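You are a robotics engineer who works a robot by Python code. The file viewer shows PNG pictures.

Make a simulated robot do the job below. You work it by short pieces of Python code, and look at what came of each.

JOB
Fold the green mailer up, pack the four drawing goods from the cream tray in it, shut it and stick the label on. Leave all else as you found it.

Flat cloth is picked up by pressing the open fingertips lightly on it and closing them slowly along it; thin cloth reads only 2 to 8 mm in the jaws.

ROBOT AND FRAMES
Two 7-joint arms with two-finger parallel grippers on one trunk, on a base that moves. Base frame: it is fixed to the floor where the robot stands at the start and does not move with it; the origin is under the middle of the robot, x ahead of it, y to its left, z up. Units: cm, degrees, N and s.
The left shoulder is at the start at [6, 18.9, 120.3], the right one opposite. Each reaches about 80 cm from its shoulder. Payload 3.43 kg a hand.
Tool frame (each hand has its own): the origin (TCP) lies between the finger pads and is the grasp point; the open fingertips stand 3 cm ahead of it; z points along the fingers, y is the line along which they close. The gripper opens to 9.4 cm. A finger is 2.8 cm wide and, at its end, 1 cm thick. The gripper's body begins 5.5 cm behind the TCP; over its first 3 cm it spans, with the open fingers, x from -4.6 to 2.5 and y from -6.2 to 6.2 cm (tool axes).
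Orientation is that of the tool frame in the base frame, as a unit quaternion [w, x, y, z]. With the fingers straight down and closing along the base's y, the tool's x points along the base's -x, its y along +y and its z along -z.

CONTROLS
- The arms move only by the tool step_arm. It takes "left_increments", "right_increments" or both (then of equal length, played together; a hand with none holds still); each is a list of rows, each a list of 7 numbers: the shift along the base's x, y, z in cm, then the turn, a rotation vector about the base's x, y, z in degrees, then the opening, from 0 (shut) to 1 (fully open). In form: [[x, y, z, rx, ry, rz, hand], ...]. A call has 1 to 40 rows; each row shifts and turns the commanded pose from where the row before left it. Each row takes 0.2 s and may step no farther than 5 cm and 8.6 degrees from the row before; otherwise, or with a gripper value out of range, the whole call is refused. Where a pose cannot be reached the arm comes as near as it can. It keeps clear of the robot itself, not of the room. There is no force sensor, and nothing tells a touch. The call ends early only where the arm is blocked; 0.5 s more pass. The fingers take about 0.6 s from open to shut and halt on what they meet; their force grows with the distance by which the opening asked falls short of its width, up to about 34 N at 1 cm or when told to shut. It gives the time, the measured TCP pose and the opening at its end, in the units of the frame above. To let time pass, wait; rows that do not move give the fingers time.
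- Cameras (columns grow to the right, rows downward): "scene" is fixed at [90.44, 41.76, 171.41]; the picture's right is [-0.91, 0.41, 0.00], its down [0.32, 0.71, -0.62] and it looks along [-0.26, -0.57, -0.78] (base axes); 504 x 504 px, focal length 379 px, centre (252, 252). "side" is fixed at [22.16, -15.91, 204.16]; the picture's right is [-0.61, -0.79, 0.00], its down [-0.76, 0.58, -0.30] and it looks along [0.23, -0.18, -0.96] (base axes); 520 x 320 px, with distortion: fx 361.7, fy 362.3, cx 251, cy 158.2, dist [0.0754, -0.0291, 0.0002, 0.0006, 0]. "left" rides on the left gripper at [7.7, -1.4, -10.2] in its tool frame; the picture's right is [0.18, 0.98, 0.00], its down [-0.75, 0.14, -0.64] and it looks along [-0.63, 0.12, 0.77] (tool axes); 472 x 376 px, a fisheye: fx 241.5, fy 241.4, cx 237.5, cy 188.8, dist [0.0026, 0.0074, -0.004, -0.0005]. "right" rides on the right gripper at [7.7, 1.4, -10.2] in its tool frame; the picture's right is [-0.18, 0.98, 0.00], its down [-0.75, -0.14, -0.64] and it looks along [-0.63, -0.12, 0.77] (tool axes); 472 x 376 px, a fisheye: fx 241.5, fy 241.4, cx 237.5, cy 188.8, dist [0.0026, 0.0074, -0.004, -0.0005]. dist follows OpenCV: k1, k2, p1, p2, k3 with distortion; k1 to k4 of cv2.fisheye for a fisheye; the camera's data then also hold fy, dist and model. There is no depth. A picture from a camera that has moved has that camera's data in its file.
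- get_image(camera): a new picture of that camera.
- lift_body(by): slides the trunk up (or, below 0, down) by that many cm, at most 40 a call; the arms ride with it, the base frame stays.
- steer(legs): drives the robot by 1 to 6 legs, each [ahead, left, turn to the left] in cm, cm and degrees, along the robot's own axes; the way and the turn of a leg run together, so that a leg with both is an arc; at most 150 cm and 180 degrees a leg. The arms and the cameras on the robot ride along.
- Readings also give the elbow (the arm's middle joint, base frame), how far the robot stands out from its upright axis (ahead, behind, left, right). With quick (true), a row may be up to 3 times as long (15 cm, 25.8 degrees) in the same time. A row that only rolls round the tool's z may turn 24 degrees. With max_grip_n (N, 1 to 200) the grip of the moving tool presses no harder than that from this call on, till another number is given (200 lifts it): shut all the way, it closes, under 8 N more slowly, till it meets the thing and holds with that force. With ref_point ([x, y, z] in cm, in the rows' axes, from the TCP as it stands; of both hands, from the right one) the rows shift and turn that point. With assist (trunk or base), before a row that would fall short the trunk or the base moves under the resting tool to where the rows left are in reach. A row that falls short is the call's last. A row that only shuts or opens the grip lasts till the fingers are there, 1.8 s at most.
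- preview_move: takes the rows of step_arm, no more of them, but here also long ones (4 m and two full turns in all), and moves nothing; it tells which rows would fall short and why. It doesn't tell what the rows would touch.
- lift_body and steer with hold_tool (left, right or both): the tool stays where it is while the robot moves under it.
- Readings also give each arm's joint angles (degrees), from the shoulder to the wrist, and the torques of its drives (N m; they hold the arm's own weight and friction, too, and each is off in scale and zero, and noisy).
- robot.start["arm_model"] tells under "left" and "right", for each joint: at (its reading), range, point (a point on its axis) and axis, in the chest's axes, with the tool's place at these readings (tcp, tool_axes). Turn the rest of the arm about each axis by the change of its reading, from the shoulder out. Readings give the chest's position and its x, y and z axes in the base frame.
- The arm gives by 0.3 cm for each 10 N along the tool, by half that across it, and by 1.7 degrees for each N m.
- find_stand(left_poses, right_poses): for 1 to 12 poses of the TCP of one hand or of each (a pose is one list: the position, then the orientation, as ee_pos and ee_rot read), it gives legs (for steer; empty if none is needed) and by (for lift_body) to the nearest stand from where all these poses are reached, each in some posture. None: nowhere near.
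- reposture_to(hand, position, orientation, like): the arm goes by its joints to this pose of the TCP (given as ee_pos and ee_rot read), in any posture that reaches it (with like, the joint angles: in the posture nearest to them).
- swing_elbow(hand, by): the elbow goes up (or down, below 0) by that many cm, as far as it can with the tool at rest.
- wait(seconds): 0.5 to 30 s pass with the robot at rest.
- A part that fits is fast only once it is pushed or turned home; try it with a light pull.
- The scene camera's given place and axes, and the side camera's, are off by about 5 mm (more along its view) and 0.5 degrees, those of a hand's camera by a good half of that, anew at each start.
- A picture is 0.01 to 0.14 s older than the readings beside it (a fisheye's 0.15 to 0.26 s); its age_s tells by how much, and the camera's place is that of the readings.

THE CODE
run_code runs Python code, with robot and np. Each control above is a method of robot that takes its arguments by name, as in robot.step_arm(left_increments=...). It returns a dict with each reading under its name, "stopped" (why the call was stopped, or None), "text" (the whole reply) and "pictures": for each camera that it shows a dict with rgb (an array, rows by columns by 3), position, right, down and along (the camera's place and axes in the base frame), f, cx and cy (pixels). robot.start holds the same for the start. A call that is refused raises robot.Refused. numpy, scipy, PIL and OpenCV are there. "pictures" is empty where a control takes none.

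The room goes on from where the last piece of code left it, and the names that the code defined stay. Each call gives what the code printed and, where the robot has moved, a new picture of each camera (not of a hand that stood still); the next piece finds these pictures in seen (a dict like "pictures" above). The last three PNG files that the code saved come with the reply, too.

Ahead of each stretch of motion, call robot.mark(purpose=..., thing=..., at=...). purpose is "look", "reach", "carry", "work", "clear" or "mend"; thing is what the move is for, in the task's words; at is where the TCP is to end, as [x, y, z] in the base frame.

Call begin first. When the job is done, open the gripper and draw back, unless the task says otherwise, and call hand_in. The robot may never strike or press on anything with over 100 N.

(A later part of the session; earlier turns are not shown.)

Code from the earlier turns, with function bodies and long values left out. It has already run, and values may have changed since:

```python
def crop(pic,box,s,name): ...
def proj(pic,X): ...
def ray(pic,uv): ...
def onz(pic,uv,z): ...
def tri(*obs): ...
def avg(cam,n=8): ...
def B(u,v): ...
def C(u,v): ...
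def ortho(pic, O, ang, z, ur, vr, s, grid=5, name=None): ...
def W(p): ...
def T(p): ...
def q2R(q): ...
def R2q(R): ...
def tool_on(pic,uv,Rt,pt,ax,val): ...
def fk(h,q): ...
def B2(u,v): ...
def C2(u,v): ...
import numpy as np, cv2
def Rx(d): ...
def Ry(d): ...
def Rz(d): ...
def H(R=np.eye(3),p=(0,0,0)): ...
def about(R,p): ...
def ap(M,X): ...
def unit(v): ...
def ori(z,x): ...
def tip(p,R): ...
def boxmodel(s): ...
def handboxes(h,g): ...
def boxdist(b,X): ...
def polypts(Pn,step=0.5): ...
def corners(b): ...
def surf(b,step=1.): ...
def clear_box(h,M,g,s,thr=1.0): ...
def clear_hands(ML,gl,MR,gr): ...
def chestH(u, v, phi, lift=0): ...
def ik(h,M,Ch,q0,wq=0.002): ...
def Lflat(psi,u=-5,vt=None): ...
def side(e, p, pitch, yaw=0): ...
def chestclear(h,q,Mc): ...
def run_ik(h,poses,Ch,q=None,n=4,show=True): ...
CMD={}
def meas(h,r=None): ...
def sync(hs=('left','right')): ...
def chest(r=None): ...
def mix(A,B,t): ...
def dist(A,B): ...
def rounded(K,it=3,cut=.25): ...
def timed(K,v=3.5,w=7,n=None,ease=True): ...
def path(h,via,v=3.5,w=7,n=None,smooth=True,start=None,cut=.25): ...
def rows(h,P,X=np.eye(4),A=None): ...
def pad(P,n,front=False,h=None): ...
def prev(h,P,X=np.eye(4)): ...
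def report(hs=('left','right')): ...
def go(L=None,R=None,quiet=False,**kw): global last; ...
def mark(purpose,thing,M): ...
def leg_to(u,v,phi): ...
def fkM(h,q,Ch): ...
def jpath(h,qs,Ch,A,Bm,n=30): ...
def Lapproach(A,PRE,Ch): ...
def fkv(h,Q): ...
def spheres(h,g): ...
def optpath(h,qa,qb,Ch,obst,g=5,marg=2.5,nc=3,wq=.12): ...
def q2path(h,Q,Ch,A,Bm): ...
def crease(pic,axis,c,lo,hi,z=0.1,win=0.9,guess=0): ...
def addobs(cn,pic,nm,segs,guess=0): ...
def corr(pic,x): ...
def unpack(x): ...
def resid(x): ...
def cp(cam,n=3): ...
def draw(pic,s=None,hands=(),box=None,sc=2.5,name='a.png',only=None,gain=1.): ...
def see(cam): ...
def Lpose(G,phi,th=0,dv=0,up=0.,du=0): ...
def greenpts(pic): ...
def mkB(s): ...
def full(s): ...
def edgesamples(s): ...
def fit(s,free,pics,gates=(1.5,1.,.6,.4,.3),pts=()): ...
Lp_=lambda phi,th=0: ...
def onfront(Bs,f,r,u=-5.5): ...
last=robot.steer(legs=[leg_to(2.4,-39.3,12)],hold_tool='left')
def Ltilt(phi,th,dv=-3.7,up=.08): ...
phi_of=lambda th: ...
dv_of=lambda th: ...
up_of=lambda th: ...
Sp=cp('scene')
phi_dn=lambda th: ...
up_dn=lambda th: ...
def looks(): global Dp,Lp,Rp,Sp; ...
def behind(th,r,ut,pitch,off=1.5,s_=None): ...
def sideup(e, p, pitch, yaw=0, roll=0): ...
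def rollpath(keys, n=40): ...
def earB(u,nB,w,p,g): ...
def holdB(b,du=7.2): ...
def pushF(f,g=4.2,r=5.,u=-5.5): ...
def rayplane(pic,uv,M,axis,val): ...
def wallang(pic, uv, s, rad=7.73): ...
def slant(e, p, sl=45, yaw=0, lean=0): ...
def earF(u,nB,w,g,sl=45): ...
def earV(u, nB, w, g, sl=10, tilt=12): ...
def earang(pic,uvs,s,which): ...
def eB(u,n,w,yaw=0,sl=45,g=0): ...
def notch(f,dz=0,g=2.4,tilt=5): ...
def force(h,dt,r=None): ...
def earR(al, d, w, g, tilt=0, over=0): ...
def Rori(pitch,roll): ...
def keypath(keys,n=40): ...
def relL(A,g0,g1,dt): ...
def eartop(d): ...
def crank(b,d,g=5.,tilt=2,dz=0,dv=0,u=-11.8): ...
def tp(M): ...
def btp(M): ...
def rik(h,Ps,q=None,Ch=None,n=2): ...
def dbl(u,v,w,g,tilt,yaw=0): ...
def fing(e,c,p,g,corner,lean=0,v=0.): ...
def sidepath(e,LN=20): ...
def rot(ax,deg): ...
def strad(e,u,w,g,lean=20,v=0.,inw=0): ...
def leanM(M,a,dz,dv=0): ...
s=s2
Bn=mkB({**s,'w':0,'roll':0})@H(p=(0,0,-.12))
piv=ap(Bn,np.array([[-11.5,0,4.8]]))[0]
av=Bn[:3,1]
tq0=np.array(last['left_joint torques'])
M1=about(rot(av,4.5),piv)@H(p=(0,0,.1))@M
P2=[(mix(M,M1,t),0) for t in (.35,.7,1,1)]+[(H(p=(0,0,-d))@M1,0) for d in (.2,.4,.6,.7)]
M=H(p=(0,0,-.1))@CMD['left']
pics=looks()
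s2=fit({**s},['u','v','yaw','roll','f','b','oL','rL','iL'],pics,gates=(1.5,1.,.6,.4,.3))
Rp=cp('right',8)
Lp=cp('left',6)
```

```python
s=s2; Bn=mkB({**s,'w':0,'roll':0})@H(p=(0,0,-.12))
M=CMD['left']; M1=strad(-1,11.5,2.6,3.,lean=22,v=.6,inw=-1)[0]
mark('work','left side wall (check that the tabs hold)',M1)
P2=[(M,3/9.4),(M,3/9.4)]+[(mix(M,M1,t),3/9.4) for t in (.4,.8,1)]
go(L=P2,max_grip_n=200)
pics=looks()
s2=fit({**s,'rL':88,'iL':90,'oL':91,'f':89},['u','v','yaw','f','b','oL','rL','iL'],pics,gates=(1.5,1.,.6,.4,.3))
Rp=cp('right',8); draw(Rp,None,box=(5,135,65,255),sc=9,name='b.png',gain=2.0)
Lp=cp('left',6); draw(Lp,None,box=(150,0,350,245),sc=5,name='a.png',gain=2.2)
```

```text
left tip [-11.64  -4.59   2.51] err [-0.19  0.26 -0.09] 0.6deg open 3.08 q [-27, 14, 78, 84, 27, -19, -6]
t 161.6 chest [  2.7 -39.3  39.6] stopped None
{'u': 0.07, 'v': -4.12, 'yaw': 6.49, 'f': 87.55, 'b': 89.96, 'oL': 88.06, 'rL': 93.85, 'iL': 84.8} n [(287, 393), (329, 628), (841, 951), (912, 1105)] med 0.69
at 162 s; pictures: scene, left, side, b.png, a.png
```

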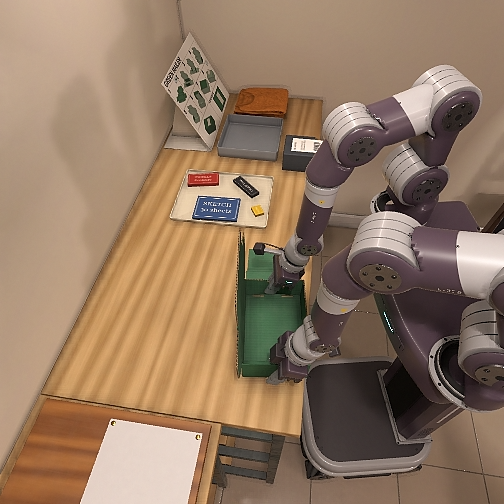

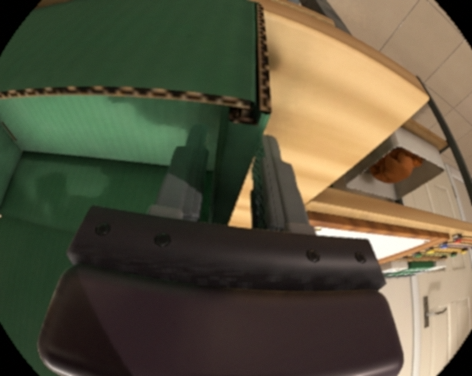

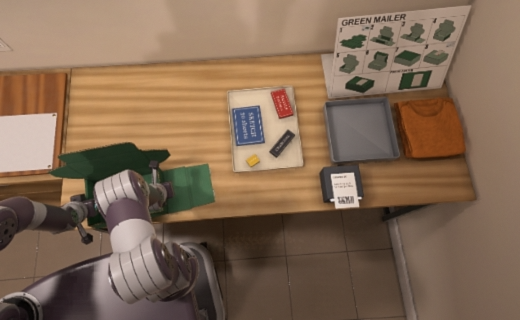

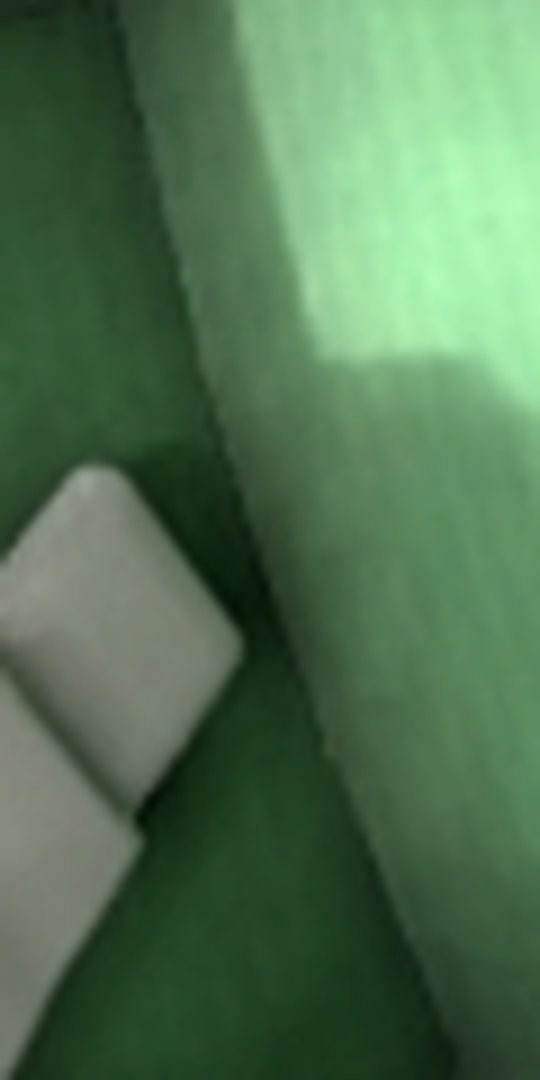

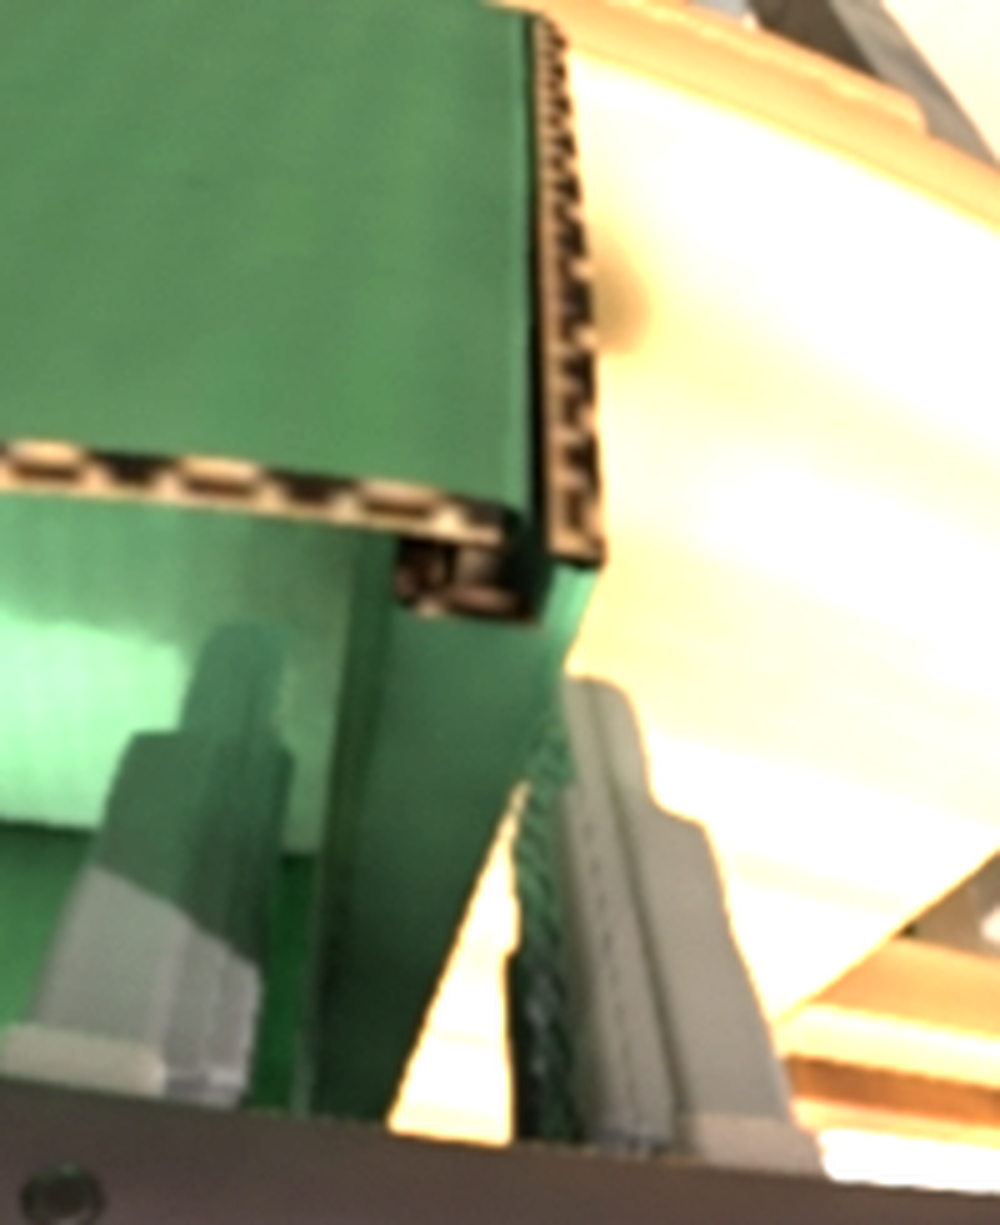

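```python
s=s2; s.update(oL=90,rL=90,iL=90,efL=90,ebL=90); Bn=mkB({**s,'w':0,'roll':0})@H(p=(0,0,-.12))
print(btp(meas('left')),btp(meas('right')))
ML=strad(-1,11.5,2.6,0,lean=22,v=.7,inw=-.3)[0]
mark('reach','left wall of the mailer (to hold it)',ML)
go(L=[(ML,1.9/9.4),(ML,0)])
MR=CMD['right']
PR=[(MR,2.4/9.4)]+list(path('right',[dbl(11.3,.2,2.7,2.4,21),dbl(11.3,-1.4,3.2,2.4,21)],v=.9,cut=.1))
PR=[(p[0],2.4/9.4) for p in PR]
mark('reach','front right ear of the mailer',PR[-1][0])
go(R=PR)
pics=looks()
s=fit({**s,'ebR':102,'efR':80},['u','v','yaw','f','b','ebR','efR'],pics,gates=(1.5,1.,.6,.4,.3))
draw(Rp,full(s),sc=2.5,name='a.png',gain=1.4)
```

```text
[-11.69   0.86   2.51] [11.87  1.15  2.52]
left tip [-11.57  -4.61   2.46] err [-0.15  0.1  -0.14] 0.4deg open 1.32 q [-27, 14, 79, 84, 26, -19, -4]
t 162.8 chest [  2.7 -39.3  39.6] stopped None
right tip [11.41 -4.14  3.17] err [-0.05  0.11 -0.03] 0.3deg open 2.37 q [-12, 0, 91, 90, -163, 22, 0]
t 165.6 chest [  2.7 -39.5  40. ] stopped None
{'u': -0.07, 'v': -4.44, 'yaw': 6.25, 'f': 88.24, 'b': 89.63, 'ebR': 94.5, 'efR': 99.77} n [(299, 379), (292, 583), (987, 1043), (783, 934)] med 0.7
at 166 s; pictures: scene, right, left, side, a.png
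```

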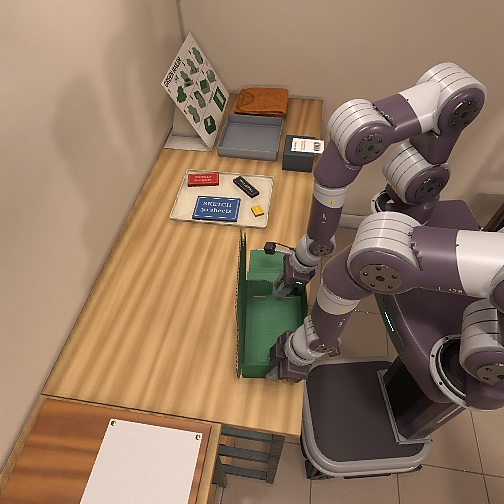

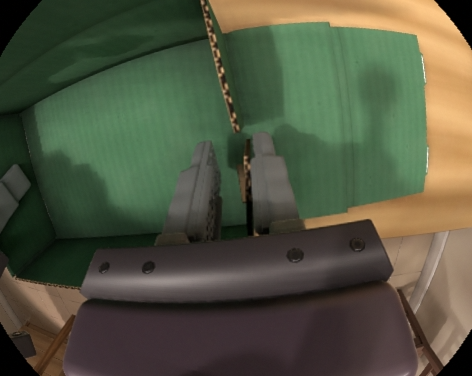

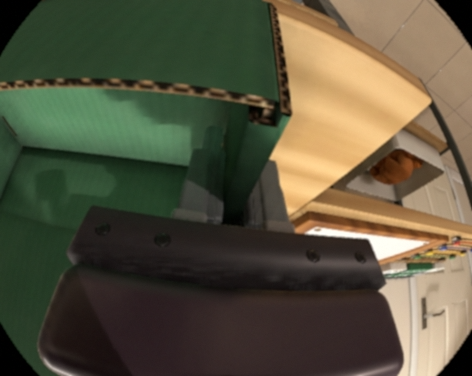

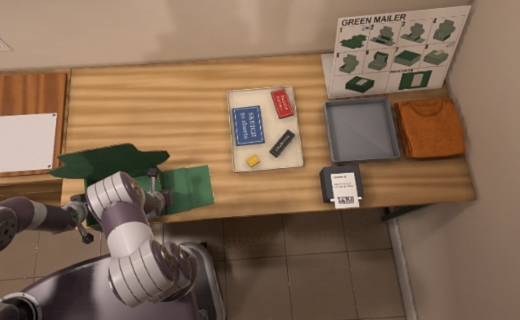

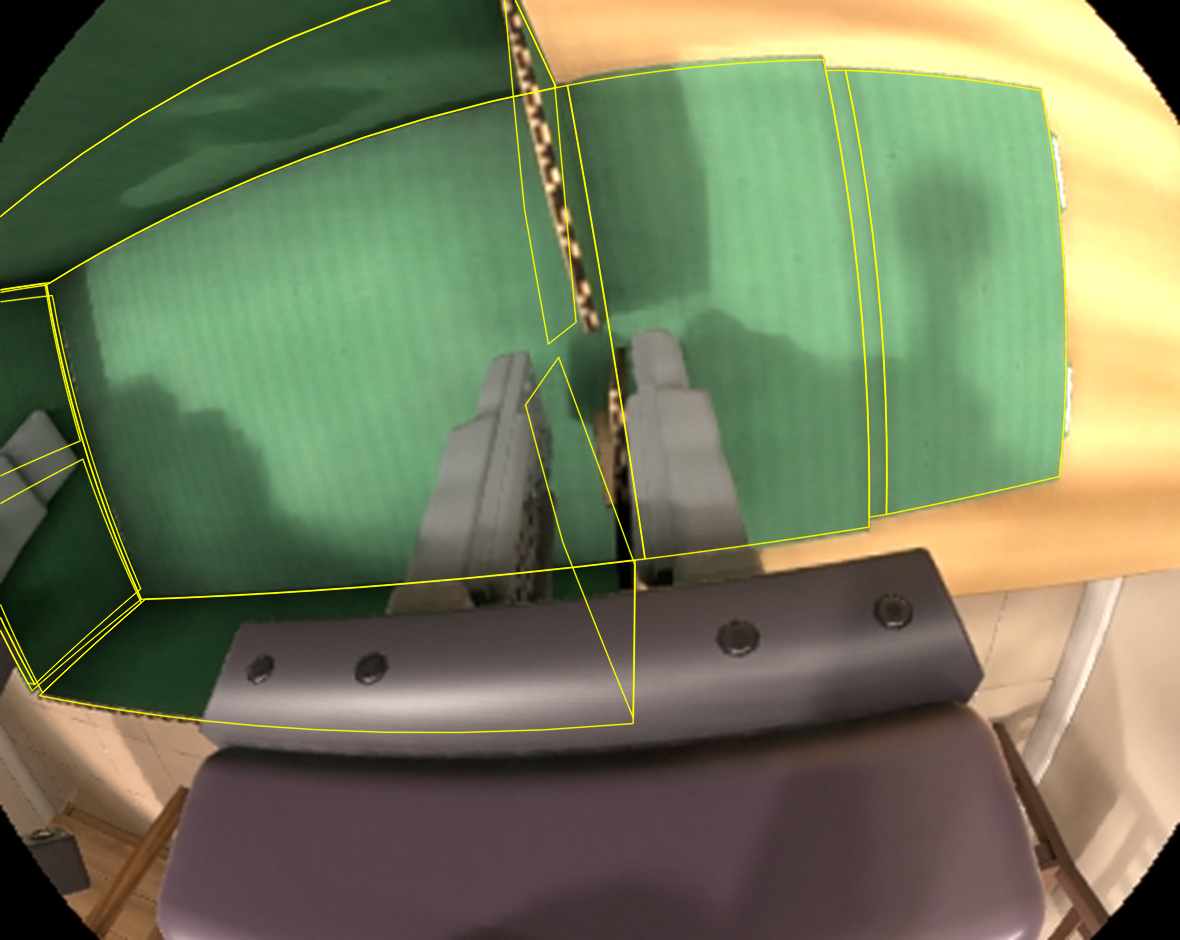

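```python
go(R=[(CMD['right'],5/9.4)])
Rp=cp('right',5)
s.update(ebR=86,efR=80)
draw(Rp,full(s),sc=2.5,name='a.png',gain=1.4,only=['efR','ebR','base'])
```

```text
right tip [11.36 -4.3   3.1 ] err [-0.11 -0.06 -0.1 ] 0.3deg open 4.99 q [-12, 1, 90, 91, -163, 22, 1]
t 166.2 chest [  2.7 -39.5  40. ] stopped None
at 166 s; pictures: scene, right, side, a.png
```

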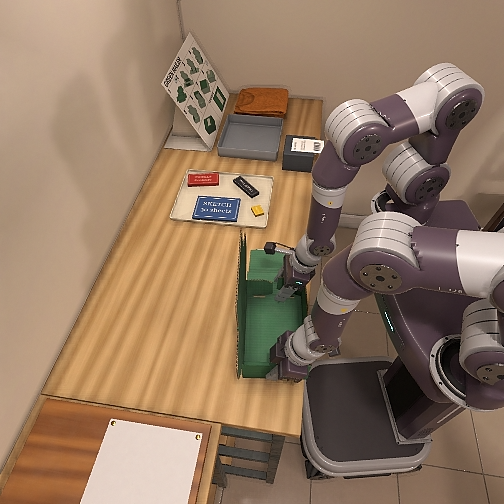

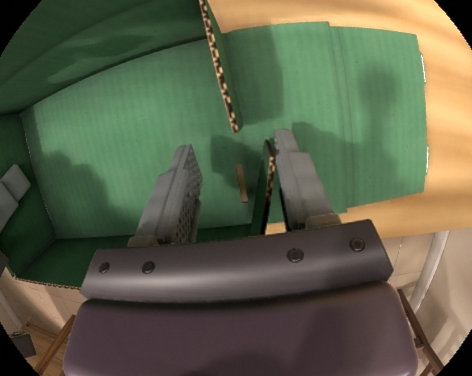

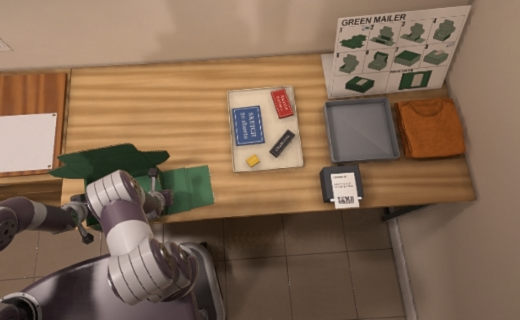

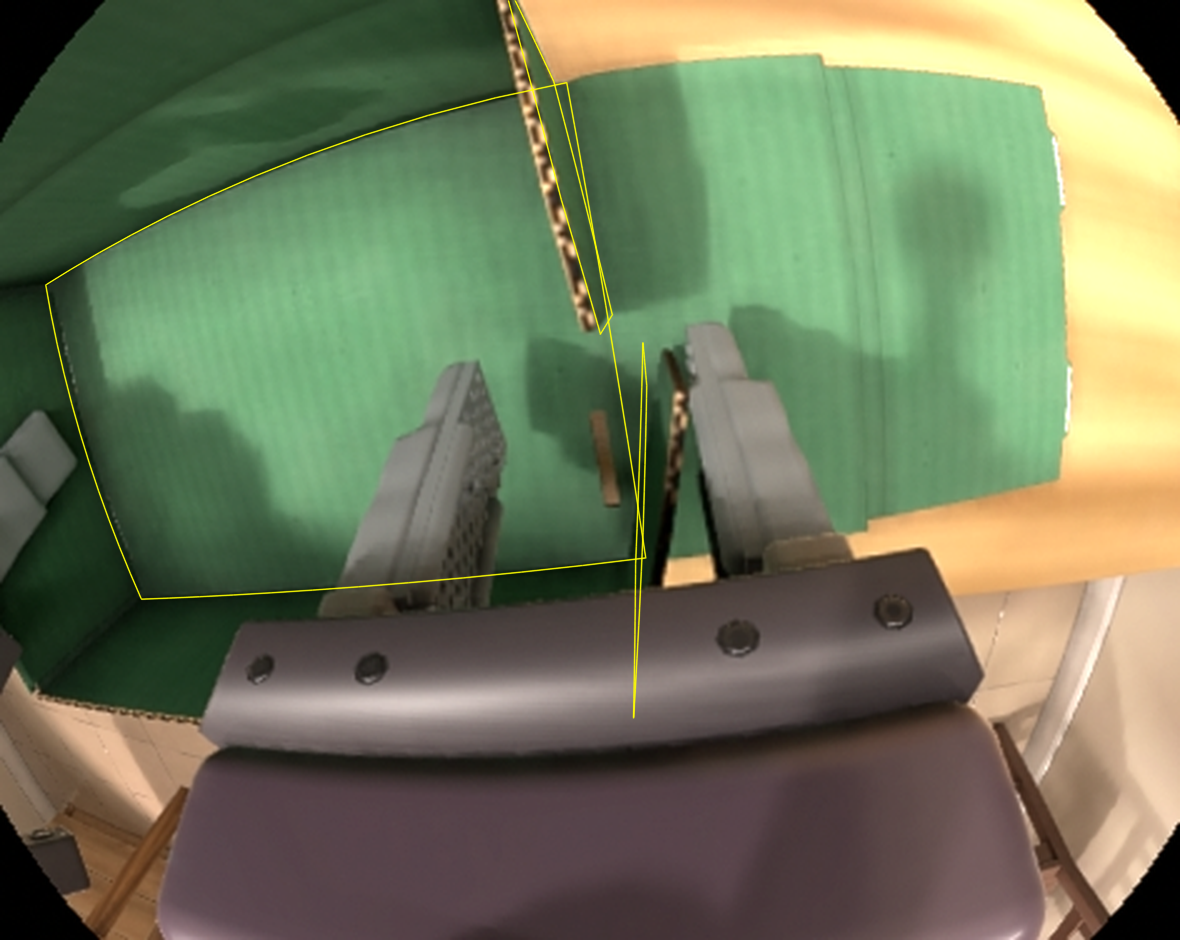

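```python
s=fit(s,['u','v','yaw','f','b'],looks(),gates=(.8,.5,.4,.3)); Bn=mkB({**s,'w':0,'roll':0})@H(p=(0,0,-.12)); print(btp(meas('right')))
via=[dbl(10.2,-1.2,3.2,3.4,21),dbl(7.6,-1.25,3.2,3.2,21),dbl(5.6,-1.8,3.2,3.2,21),dbl(4.8,-2.6,3.2,3.2,21),dbl(4.6,-3.05,3.2,3.2,21)]
P=path('right',via,v=1.5,cut=.15)
print(len(P),clear_box('right',P[-1][0],3.2,full({**s,'efR':166}),1.2),clear_hands(meas('left'),1.3,P[-1][0],3.2))
r=prev('right',P)
mark('work','front right ear of the mailer',P[-1][0])
go(R=P)
Rp=cp('right',3); Lp=cp('left',3)
draw(Rp,full({**s,'efR':165}),sc=2.5,name='a.png',gain=1.5,only=['efR','ebR','front'])
draw(Lp,full({**s,'efR':165}),box=(0,0,240,240),sc=4,name='b.png',gain=1.5,only=['efR','ebR','front'])
```

```text
{'u': -0.05, 'v': -4.48, 'yaw': 6.19, 'f': 88.56, 'b': 89.61} n [(279, 357), (276, 584), (981, 1137), (794, 944)] med 0.77
[11.36 -1.05  3.1 ]
7 [('f+', 'efR', 1.0), ('F+', 'efR', 0.4)] 3.6
right 7 every row is in reach
right tip [ 4.58 -7.01  3.16] err [-0.28  0.02 -0.04] 0.3deg open 3.21 q [-33, 6, 84, 91, -143, 22, 2]
t 167.9 chest [  2.6 -39.5  40. ] stopped None
at 168 s; pictures: scene, right, side, a.png, b.png
```

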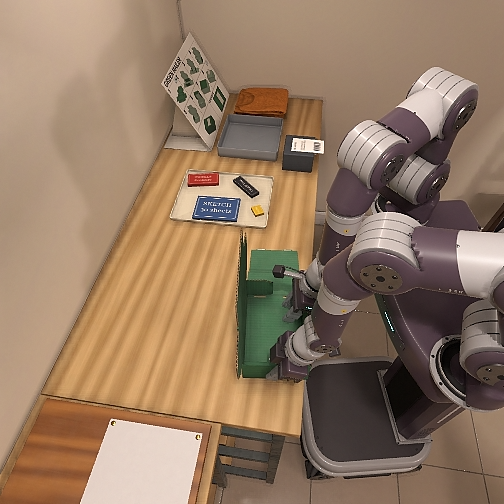

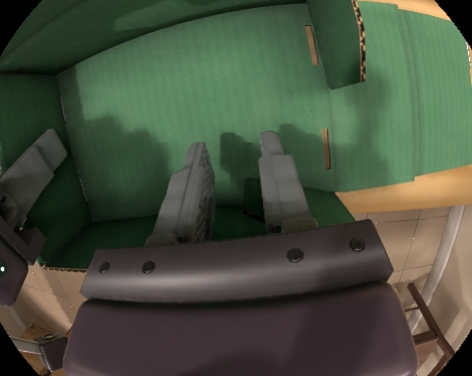

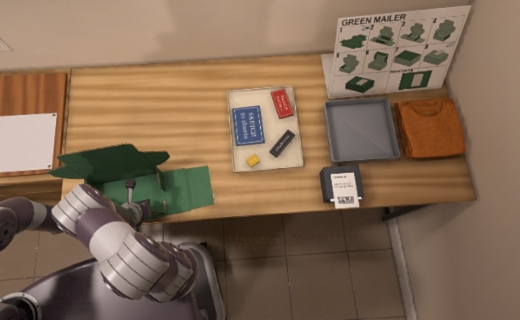

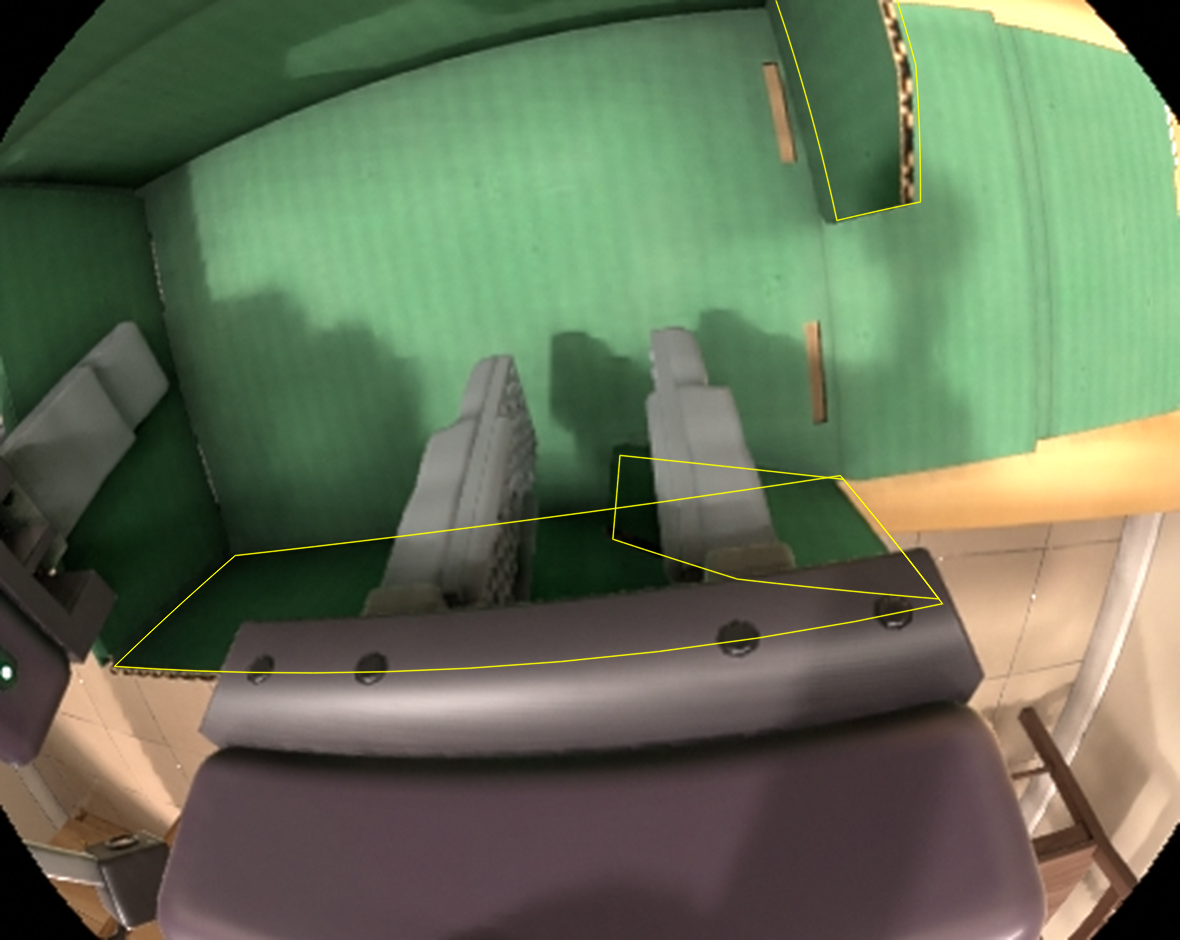

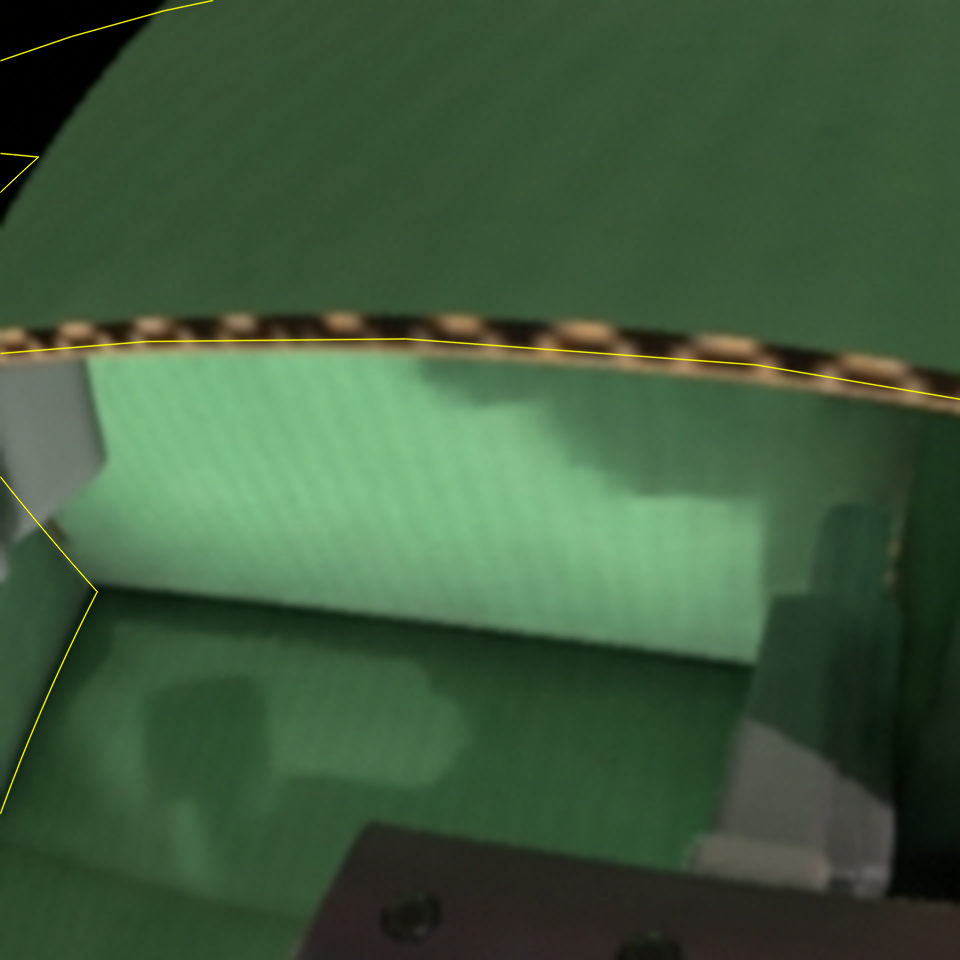

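```python
def sidepath2(e,LN=20,p0=33):
    K=[]
    for th,p,rho,ln in [(0,p0,13.6,0),(15,p0,13.2,0),(30,p0+1,13.,.1),(45,38,13.,.3),(60,45,13.,.5),(75,54,13.,.7),(90,64,13.,.9)]:
        a=np.radians(th); K.append(fing(e,(-rho*np.cos(a),.12+rho*np.sin(a)),p,0,1,ln*LN))
    for ph,p,g in [(20,74,.5),(40,84,3.2),(60,90,5.4),(80,90,6.0)]:
        a=np.radians(ph); K.append(fing(e,(.33+5.2*np.sin(a),8.4+5.2*np.cos(a)),p,g,1,LN))
    return K
up=[dbl(5.6,-2.2,4.5,3.2,21),dbl(8.6,-1.0,6.8,3.2,21),dbl(11.2,-.8,9.2,2.6,21),dbl(14,-1.2,12.5,1.,21)]
P=path('right',up,v=2.2,cut=.2)
qa=ik('right',P[-1][0],chest(),np.array(last['right_joint angles']))[0]; print(qa.round())
Mb=Bn@side(1,(31.5,0,6),36)
qb=ik('right',Mb,chest(),np.array([-30,70,30,70,133,-65,-100.]))[0]; print(qb.round())
sx=full({**s,'efR':86})
for t in np.linspace(0,1,11):
    Mx=fkM('right',qa+(qb-qa)*t,chest()); print(round(t,1),btp(Mx),(np.linalg.inv(Bn)@Mx)[:3,0].round(1),(np.linalg.inv(Bn)@Mx)[:3,2].round(1),clear_box('right',Mx,1,sx,3),clear_hands(meas('left'),1.3,Mx,1))
r_=rik('right',sidepath2(1),q=qb,n=3)
```

```text
[  -5.  -17.   75.  113. -163.   12.   -7.]
[ 55.  76. -12. 105.  38.  54. -83.]
0.0 [14.  -1.2 12.5] [-0.   0.9  0.4] [ 0.   0.4 -0.9] [] 14.1
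0.1 [19.1   2.36 13.46] [0.3 0.9 0.4] [ 0.1  0.4 -0.9] [] 17.1
0.2 [25.22  3.77 13.9 ] [0.5 0.7 0.4] [ 0.3  0.3 -0.9] [] 20.2
0.3 [31.12  2.76 13.78] [0.7 0.5 0.5] [ 0.4  0.2 -0.9] [] 23.0
0.4 [35.56 -0.25 13.13] [0.9 0.2 0.5] [ 0.5 -0.  -0.9] [] 27.4
0.5 [37.69 -4.22 12.02] [ 0.9 -0.   0.4] [ 0.4 -0.3 -0.9] [] 30.5
0.6 [37.34 -7.79 10.59] [ 0.9 -0.3  0.4] [ 0.2 -0.5 -0.9] [] 34.5
0.7 [35.11 -9.65  9.03] [ 0.8 -0.6  0.3] [-0.  -0.5 -0.8] [] 35.1
0.8 [32.22 -8.97  7.53] [ 0.6 -0.8  0.2] [-0.3 -0.5 -0.8] [] 34.4
0.9 [30.26 -5.68  6.26] [ 0.3 -1.   0.1] [-0.6 -0.3 -0.8] [] 34.1
1.0 [30.69 -0.58  5.35] [-0. -1. -0.] [-0.7  0.1 -0.7] [] 35.1
   right 0 2.3 19.7 [51, 89, -12, 99, 45, 54, -88]
   right 1 2.1 17.9 [50, 83, -12, 106, 46, 54, -88]
   right 2 1.5 16.2 [49, 78, -12, 112, 48, 54, -91]
   right 3 0.0 14.7 [47, 72, -12, 119, 52, 53, -96]
   right 4 0.0 12.2 [42, 63, -11, 131, 66, 45, -108]
   right 5 0.0 9.9 [34, 54, -8, 142, 90, 37, -126]
   right 6 0.0 6.5 [21, 43, 5, 146, 125, 37, -148]
   right 7 0.0 5.0 [6, 34, 14, 146, 152, 37, -158]
   right 8 0.1 5.0 [-6, -17, 78, 107, 163, 9, -153]
   right 9 2.0 5.9 [-7, -17, 82, 100, 163, 3, -151]
   right 10 2.1 5.4 [-7, -17, 88, 95, 163, 3, -151]
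at 168 s; pictures: none, as the robot has not moved
```

```python
qb=ik('right',Mb,chest(),np.array([45,70,30,70,-133,-65,100.]))[0]; print(qb.round())
for t in np.linspace(0,1,11):
    Mx=fkM('right',qa+(qb-qa)*t,chest()); print(round(t,1),btp(Mx),(np.linalg.inv(Bn)@Mx)[:3,0].round(1),(np.linalg.inv(Bn)@Mx)[:3,2].round(1),clear_box('right',Mx,1,sx,3),clear_hands(meas('left'),1.3,Mx,1))
r_=rik('right',sidepath2(1),q=qb,n=3)
# cartesian version of the same swing
sw=q2path('right',np.array([qa+(qb-qa)*t for t in np.linspace(0,1,20)]),chest(),P[-1][0],Mb); print(type(sw),len(sw))
```

```text
[  56.   64.   25.   70. -147.  -71.  104.]
0.0 [14.  -1.2 12.5] [-0.   0.9  0.4] [ 0.   0.4 -0.9] [] 14.1
0.1 [15.82 -0.69 11.47] [0.3 0.9 0.2] [ 0.   0.2 -1. ] [] 14.9
0.2 [17.53 -0.31 10.5 ] [0.6 0.8 0.1] [-0.   0.1 -1. ] [] 17.0
0.3 [1.915e+01 1.000e-02 9.600e+00] [ 0.8  0.6 -0.1] [-0.1  0.  -1. ] [('body', 'wR', 1.7)] 19.9
0.4 [20.72  0.28  8.77] [ 0.9  0.3 -0.2] [-0.2 -0.1 -1. ] [('body', 'wR', 1.8)] 22.7
0.5 [22.29  0.52  8.03] [ 1.  -0.1 -0.3] [-0.3 -0.1 -1. ] [] 25.4
0.6 [23.91  0.72  7.39] [ 0.9 -0.4 -0.3] [-0.4 -0.2 -0.9] [] 27.7
0.7 [25.62  0.82  6.87] [ 0.7 -0.6 -0.3] [-0.5 -0.2 -0.9] [] 29.4
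0.8 [27.46  0.79  6.45] [ 0.5 -0.8 -0.2] [-0.6 -0.1 -0.8] [] 31.4
0.9 [29.42  0.54  6.16] [ 0.2 -1.  -0.1] [-0.7 -0.1 -0.7] [] 33.6
1.0 [31.5  0.   6. ] [-0. -1. -0.] [-0.8  0.  -0.6] [] 36.0
   right 0 0.0 18.2 [52, 74, 28, 65, -141, -67, 100]
   right 1 0.0 19.1 [51, 66, 30, 72, -140, -66, 99]
   right 2 0.0 17.1 [49, 58, 33, 79, -137, -63, 96]
   right 3 0.0 14.7 [47, 47, 37, 89, -131, -57, 90]
   right 4 0.0 12.2 [42, 34, 42, 99, -121, -48, 82]
   right 5 0.0 9.9 [34, 19, 50, 108, -104, -39, 72]
   right 6 0.0 6.5 [21, 2, 63, 111, -80, -30, 62]
   right 7 0.0 5.0 [6, -13, 74, 110, -59, -19, 57]
   right 8 0.0 4.9 [-6, -17, 78, 107, -13, -9, 24]
   right 9 0.0 4.8 [-13, -3, 67, 111, 24, -16, -6]
   right 10 0.0 4.1 [-14, -1, 70, 108, 22, -17, -3]
<class 'list'> 20
at 168 s; pictures: none, as the robot has not moved
```

```python
Bnow=mkB({**s,'w':0,'roll':0}); GL=np.linalg.inv(Bnow)@CMD['left']
sn={**s,'u':-.5,'v':-.5,'yaw':0.5,'w':0,'roll':0}
Bnew=mkB(sn)@H(p=(0,0,-.12))
up=[dbl(5.6,-2.2,4.5,3.2,21),dbl(8.6,-1.0,6.8,3.2,21),dbl(11.4,-.9,9.4,2.6,21),dbl(15,-1.5,12.5,1.,21)]
qa=ik('right',up[-1][0],chest(),np.array(last['right_joint angles']))[0]
Mb=Bnew@side(1,(31.5,0,7.5),38)
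qb=ik('right',Mb,chest(),np.array([45,70,30,70,-133,-65,100.]))[0]
sw=q2path('right',np.array([qa+(qb-qa)*t for t in np.linspace(0,1,8)]),chest(),up[-1][0],Mb)
sw=[(m[0] if isinstance(m,tuple) else m) for m in sw]
viaR=up+[(m,0) for m in sw[1:]]+[(Bnew@side(1,(30.6,0,3.2),34),0)]
PR=path('right',viaR,v=2.6,w=7,cut=.2); n=len(PR); print(n)
k0=next(i for i,p in enumerate(PR) if btp(p)[2]>10.5); print(k0)
PL=[]; Bs=[]
for i in range(n):
    t=np.clip((i-k0)/10,0,1); t=t*t*(3-2*t); t2=np.clip((i-k0)/(n-k0-3),0,1)
    sx={k:(s[k]+(sn[k]-s[k])*t if k in('u','v','yaw') else sn[k]) for k in sn}; sx['roll']=6.3*t2; sx['w']=.12*min(1,max(0,i-k0+1)/2); sx['efR']=86
    Bs.append(sx); PL.append((mkB(sx)@GL,0))
for i in range(k0,n,2): print(i,tp(PR[i]),clear_box('right',PR[i][0],PR[i][1]*9.4,full(Bs[i]),2.5))
r=prev('right',PR); r=prev('left',PL)
```

```text
36
4
4 [12.79 -4.23 10.6 ] []
6 [15.79 -4.13 12.03] []
8 [16.97 -3.81 11.45] []
10 [18.04 -3.53 10.86] []
12 [19.04 -3.28 10.32] []
14 [19.99 -3.02  9.81] []
16 [20.9  -2.75  9.34] []
18 [21.81 -2.46  8.92] []
20 [22.73 -2.14  8.55] []
22 [23.69 -1.8   8.22] []
24 [24.72 -1.44  7.96] []
26 [25.85 -1.08  7.75] []
28 [27.1  -0.76  7.6 ] []
30 [28.48 -0.5   7.52] []
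32 [30.03 -0.34  7.46] []
34 [30.35 -0.23  4.4 ] []
right 36 every row is in reach
left 36 every row is in reach
at 168 s; pictures: scene, side
```

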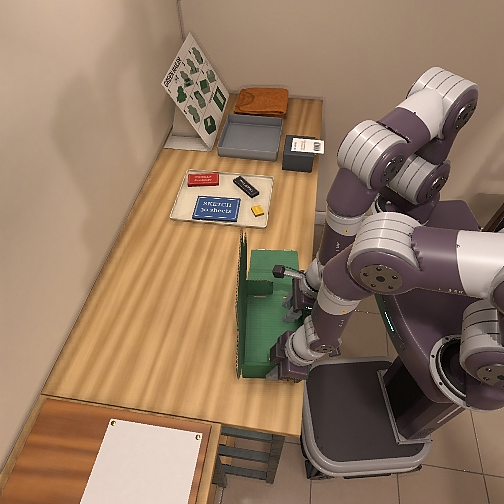

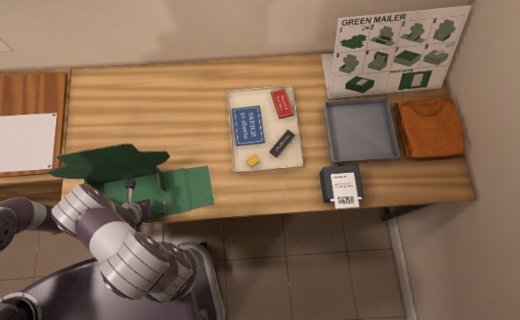

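```python
last=robot.wait(seconds=1.5)
mark('reach','right side wall of the mailer',PR[-1][0])
go(R=PR[:5])
Rp=cp('right',3)
draw(Rp,full({**s,'efR':86,'ebR':87}),sc=2.5,name='a.png',gain=1.4,only=['efR','ebR','base'])
```

```text
right tip [12.64 -4.11 10.49] err [-0.15  0.12 -0.11] 0.2deg open 1.99 q [-8, -15, 80, 108, -160, 14, -7]
t 170.9 chest [  2.7 -39.5  40. ] stopped None
at 171 s; pictures: scene, right, side, a.png
```

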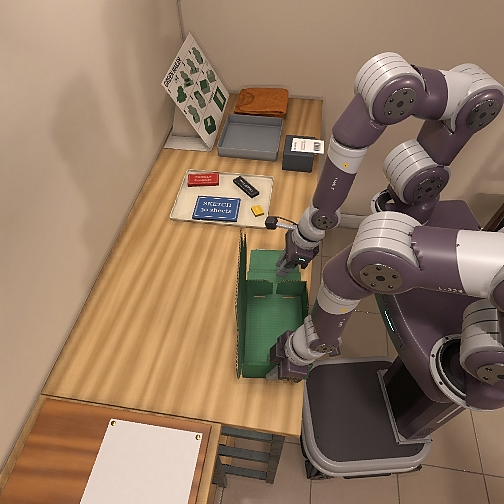

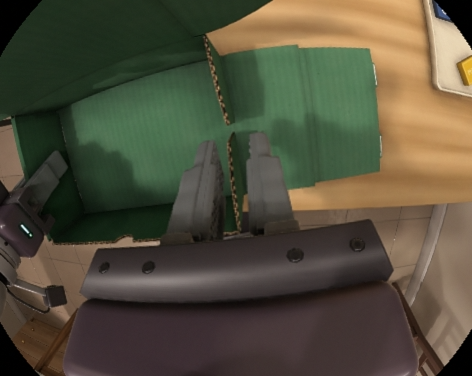

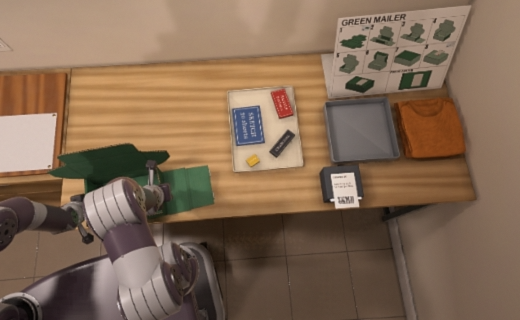

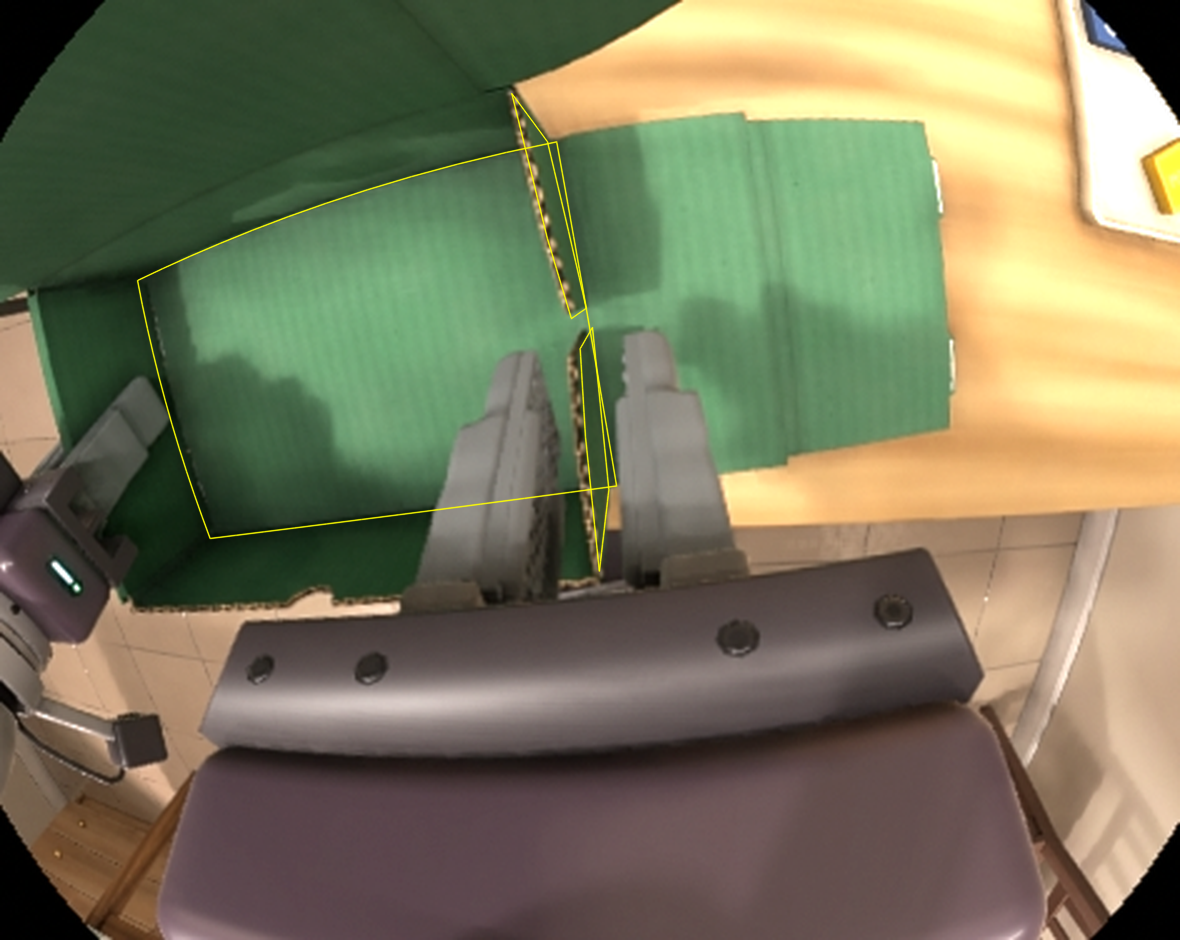

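```python
r=prev('right',PR[5:])
assert 'every row' in r['text']
go(R=PR[5:],L=PL[5:])
pics=looks()
s=fit({**Bs[-1],'efR':87,'ebR':87,'oR':0},['u','v','w','yaw','roll','pitch','f','b','oR','efR','ebR'],pics,gates=(1.5,1.,.6,.4,.3))
draw(Rp,full(s),sc=2.5,name='a.png',gain=1.3)
```

```text
right 31 every row is in reach
left tip [-12.22   0.61   2.49] err [-0.09  0.19 -0.28] 0.8deg open 1.32 q [-17, 16, 80, 71, -16, -12, 23]
right tip [30.06 -0.13  3.24] err [-0.04  0.1   0.04] 0.3deg open 0.01 q [57, 71, 19, 73, -141, -68, 102]
t 178.1 chest [  2.7 -39.4  39.8] stopped None
{'u': -0.45, 'v': -0.23, 'w': -0.24, 'yaw': 0.21, 'roll': 5.91, 'pitch': -0.19, 'f': 86.59, 'b': 89.68, 'oR': -0.06, 'efR': 77.72, 'ebR': 98.41} n [(401, 471), (334, 564), (554, 580), (818, 1067)] med 0.66
at 178 s; pictures: scene, right, left, side, a.png
```

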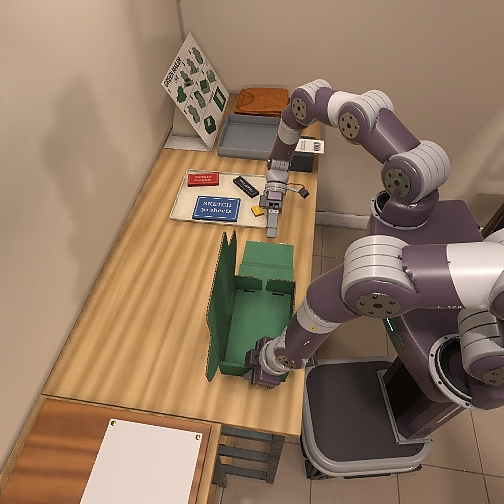

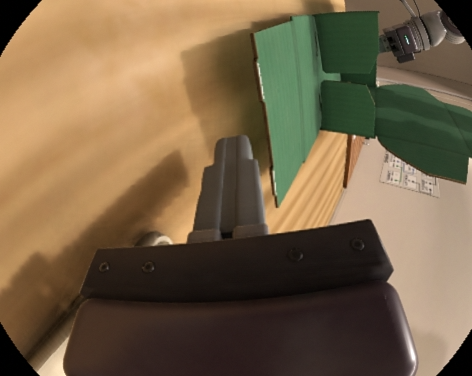

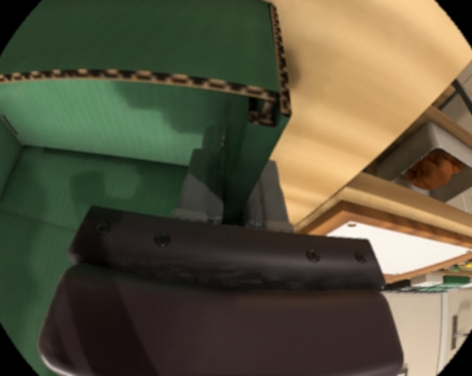

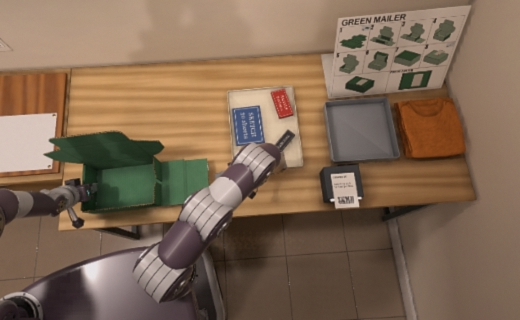

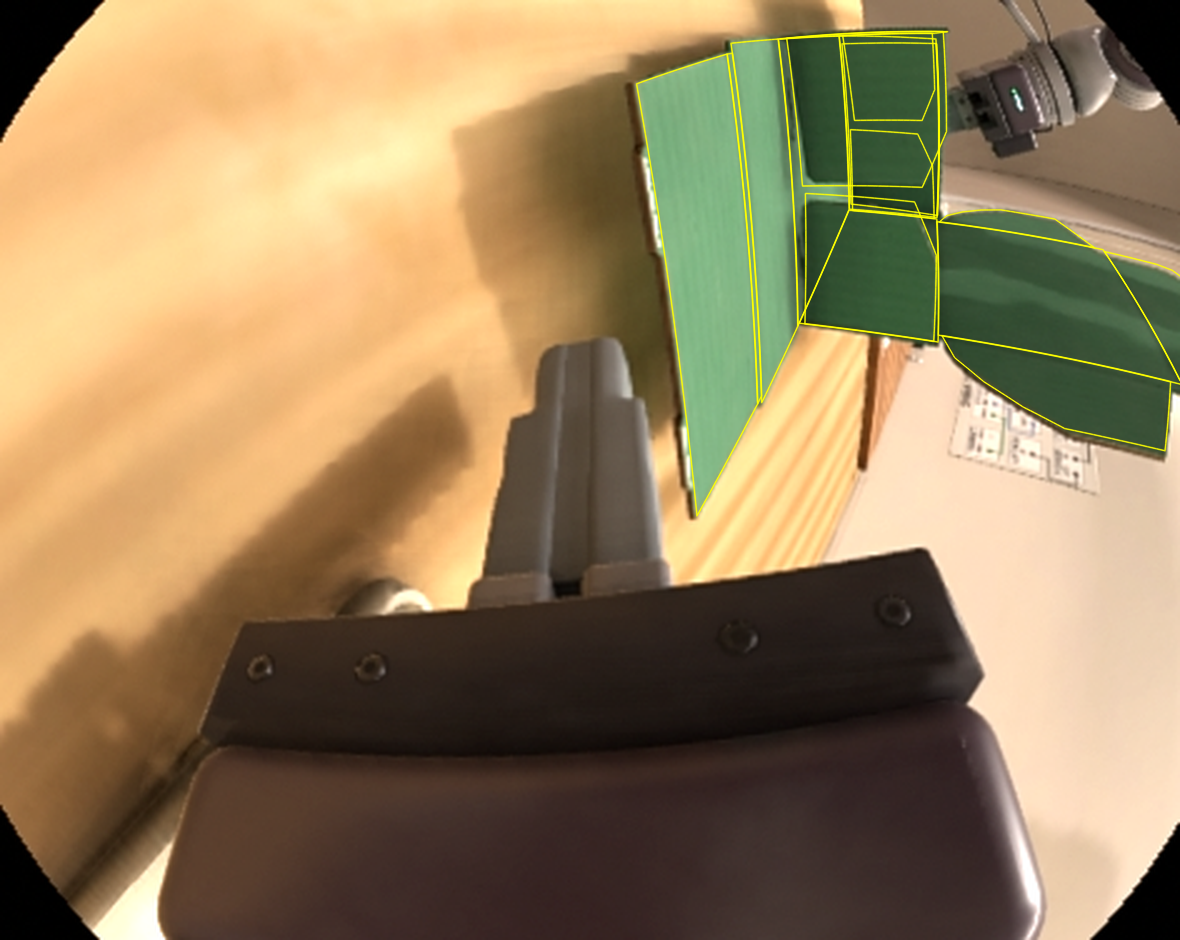

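```python
s.update(efR=87,ebR=87,f=88,pitch=0)
sflat={**s,'roll':0,'w':0}; Bn=mkB(sflat)@H(p=(0,0,-.12))
def sidepath2(e,LN=20):
    K=[]
    for th,p,rho,ln in [(15,27,13.7,0),(30,28,13.3,.1),(45,34,13.,.3),(60,43,13.,.5),(75,53,13.,.7),(90,63,13.,.9)]:
        a=np.radians(th); K.append(fing(e,(-rho*np.cos(a),.12+rho*np.sin(a)),p,0,1,ln*LN))
    for ph,p,g in [(20,74,.6),(40,84,3.4),(60,90,5.6),(80,90,6.1)]:
        a=np.radians(ph); K.append(fing(e,(.33+5.2*np.sin(a),8.4+5.2*np.cos(a)),p,g,1,LN))
    return K
K=sidepath2(1,23)
via=[(Bn@side(1,(28.6,0,1.6),33),0),(Bn@side(1,(25.9,0,1.5),33),0)]+K[:7]
PR=path('right',via,v=1.6,w=5,cut=.15); n=len(PR)
k0=next(i for i,p in enumerate(PR) if btp(p)[0]<26.2 and btp(p)[2]>1.9); print(n,k0,[btp(p).tolist() for p in PR[:7]])
ML0=CMD['left']; ML1=mkB(sn)@GL; ML1=H(p=(0,0,.08))@ML1
PL=[(mix(ML0,ML1,np.clip((i-k0+1)/5,0,1)),0) for i in range(n)]
print(min(c[2] for p in PR[:6] for c in clear_box('right',p[0],0,full(s),3) if c[1]=='table'))
r=prev('right',PR); assert 'every row' in r['text']
mark('work','right side wall of the mailer',PR[-1][0])
go(R=PR,L=PL)
pics=looks()
s=fit({**sflat,'oR':90,'rR':20,'iR':5,'efR':90,'ebR':90},['u','v','yaw','roll','w','f','b','oR','rR','iR'],pics,gates=(1.5,1.,.6,.4,.3))
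draw(Rp,full(s),sc=2.5,name='a.png',gain=1.3); draw(Sp,None,box=(190,220,330,400),sc=5,name='b.png')
```

```text
19 3 [[29.94, -0.07, 2.69], [28.65, -0.01, 1.76], [27.07, 0.0, 1.54], [25.75, -0.0, 1.98], [25.18, 0.01, 3.34], [24.43, 0.02, 4.73], [23.61, 0.04, 6.05]]
0.7
right 19 every row is in reach
left tip [-12.14   0.55   2.52] err [-0.34  0.15 -0.16] 1.0deg open 1.32 q [-21, 18, 78, 72, 18, -10, -8]
right tip [10.3  -0.02 13.03] err [-0.22  0.03  0.08] 0.3deg open 0.43 q [3, -2, 64, 113, -33, -23, 39]
t 182.4 chest [  2.6 -39.4  40.1] stopped None
{'u': -0.55, 'v': 0.07, 'yaw': 0.68, 'roll': 0.7, 'w': 0.01, 'f': 84.63, 'b': 90.18, 'oR': 94.84, 'rR': 20.58, 'iR': -1.62} n [(375, 456), (197, 459), (973, 1190), (825, 1080)] med 0.88
at 182 s; pictures: scene, right, left, side, a.png, b.png
```

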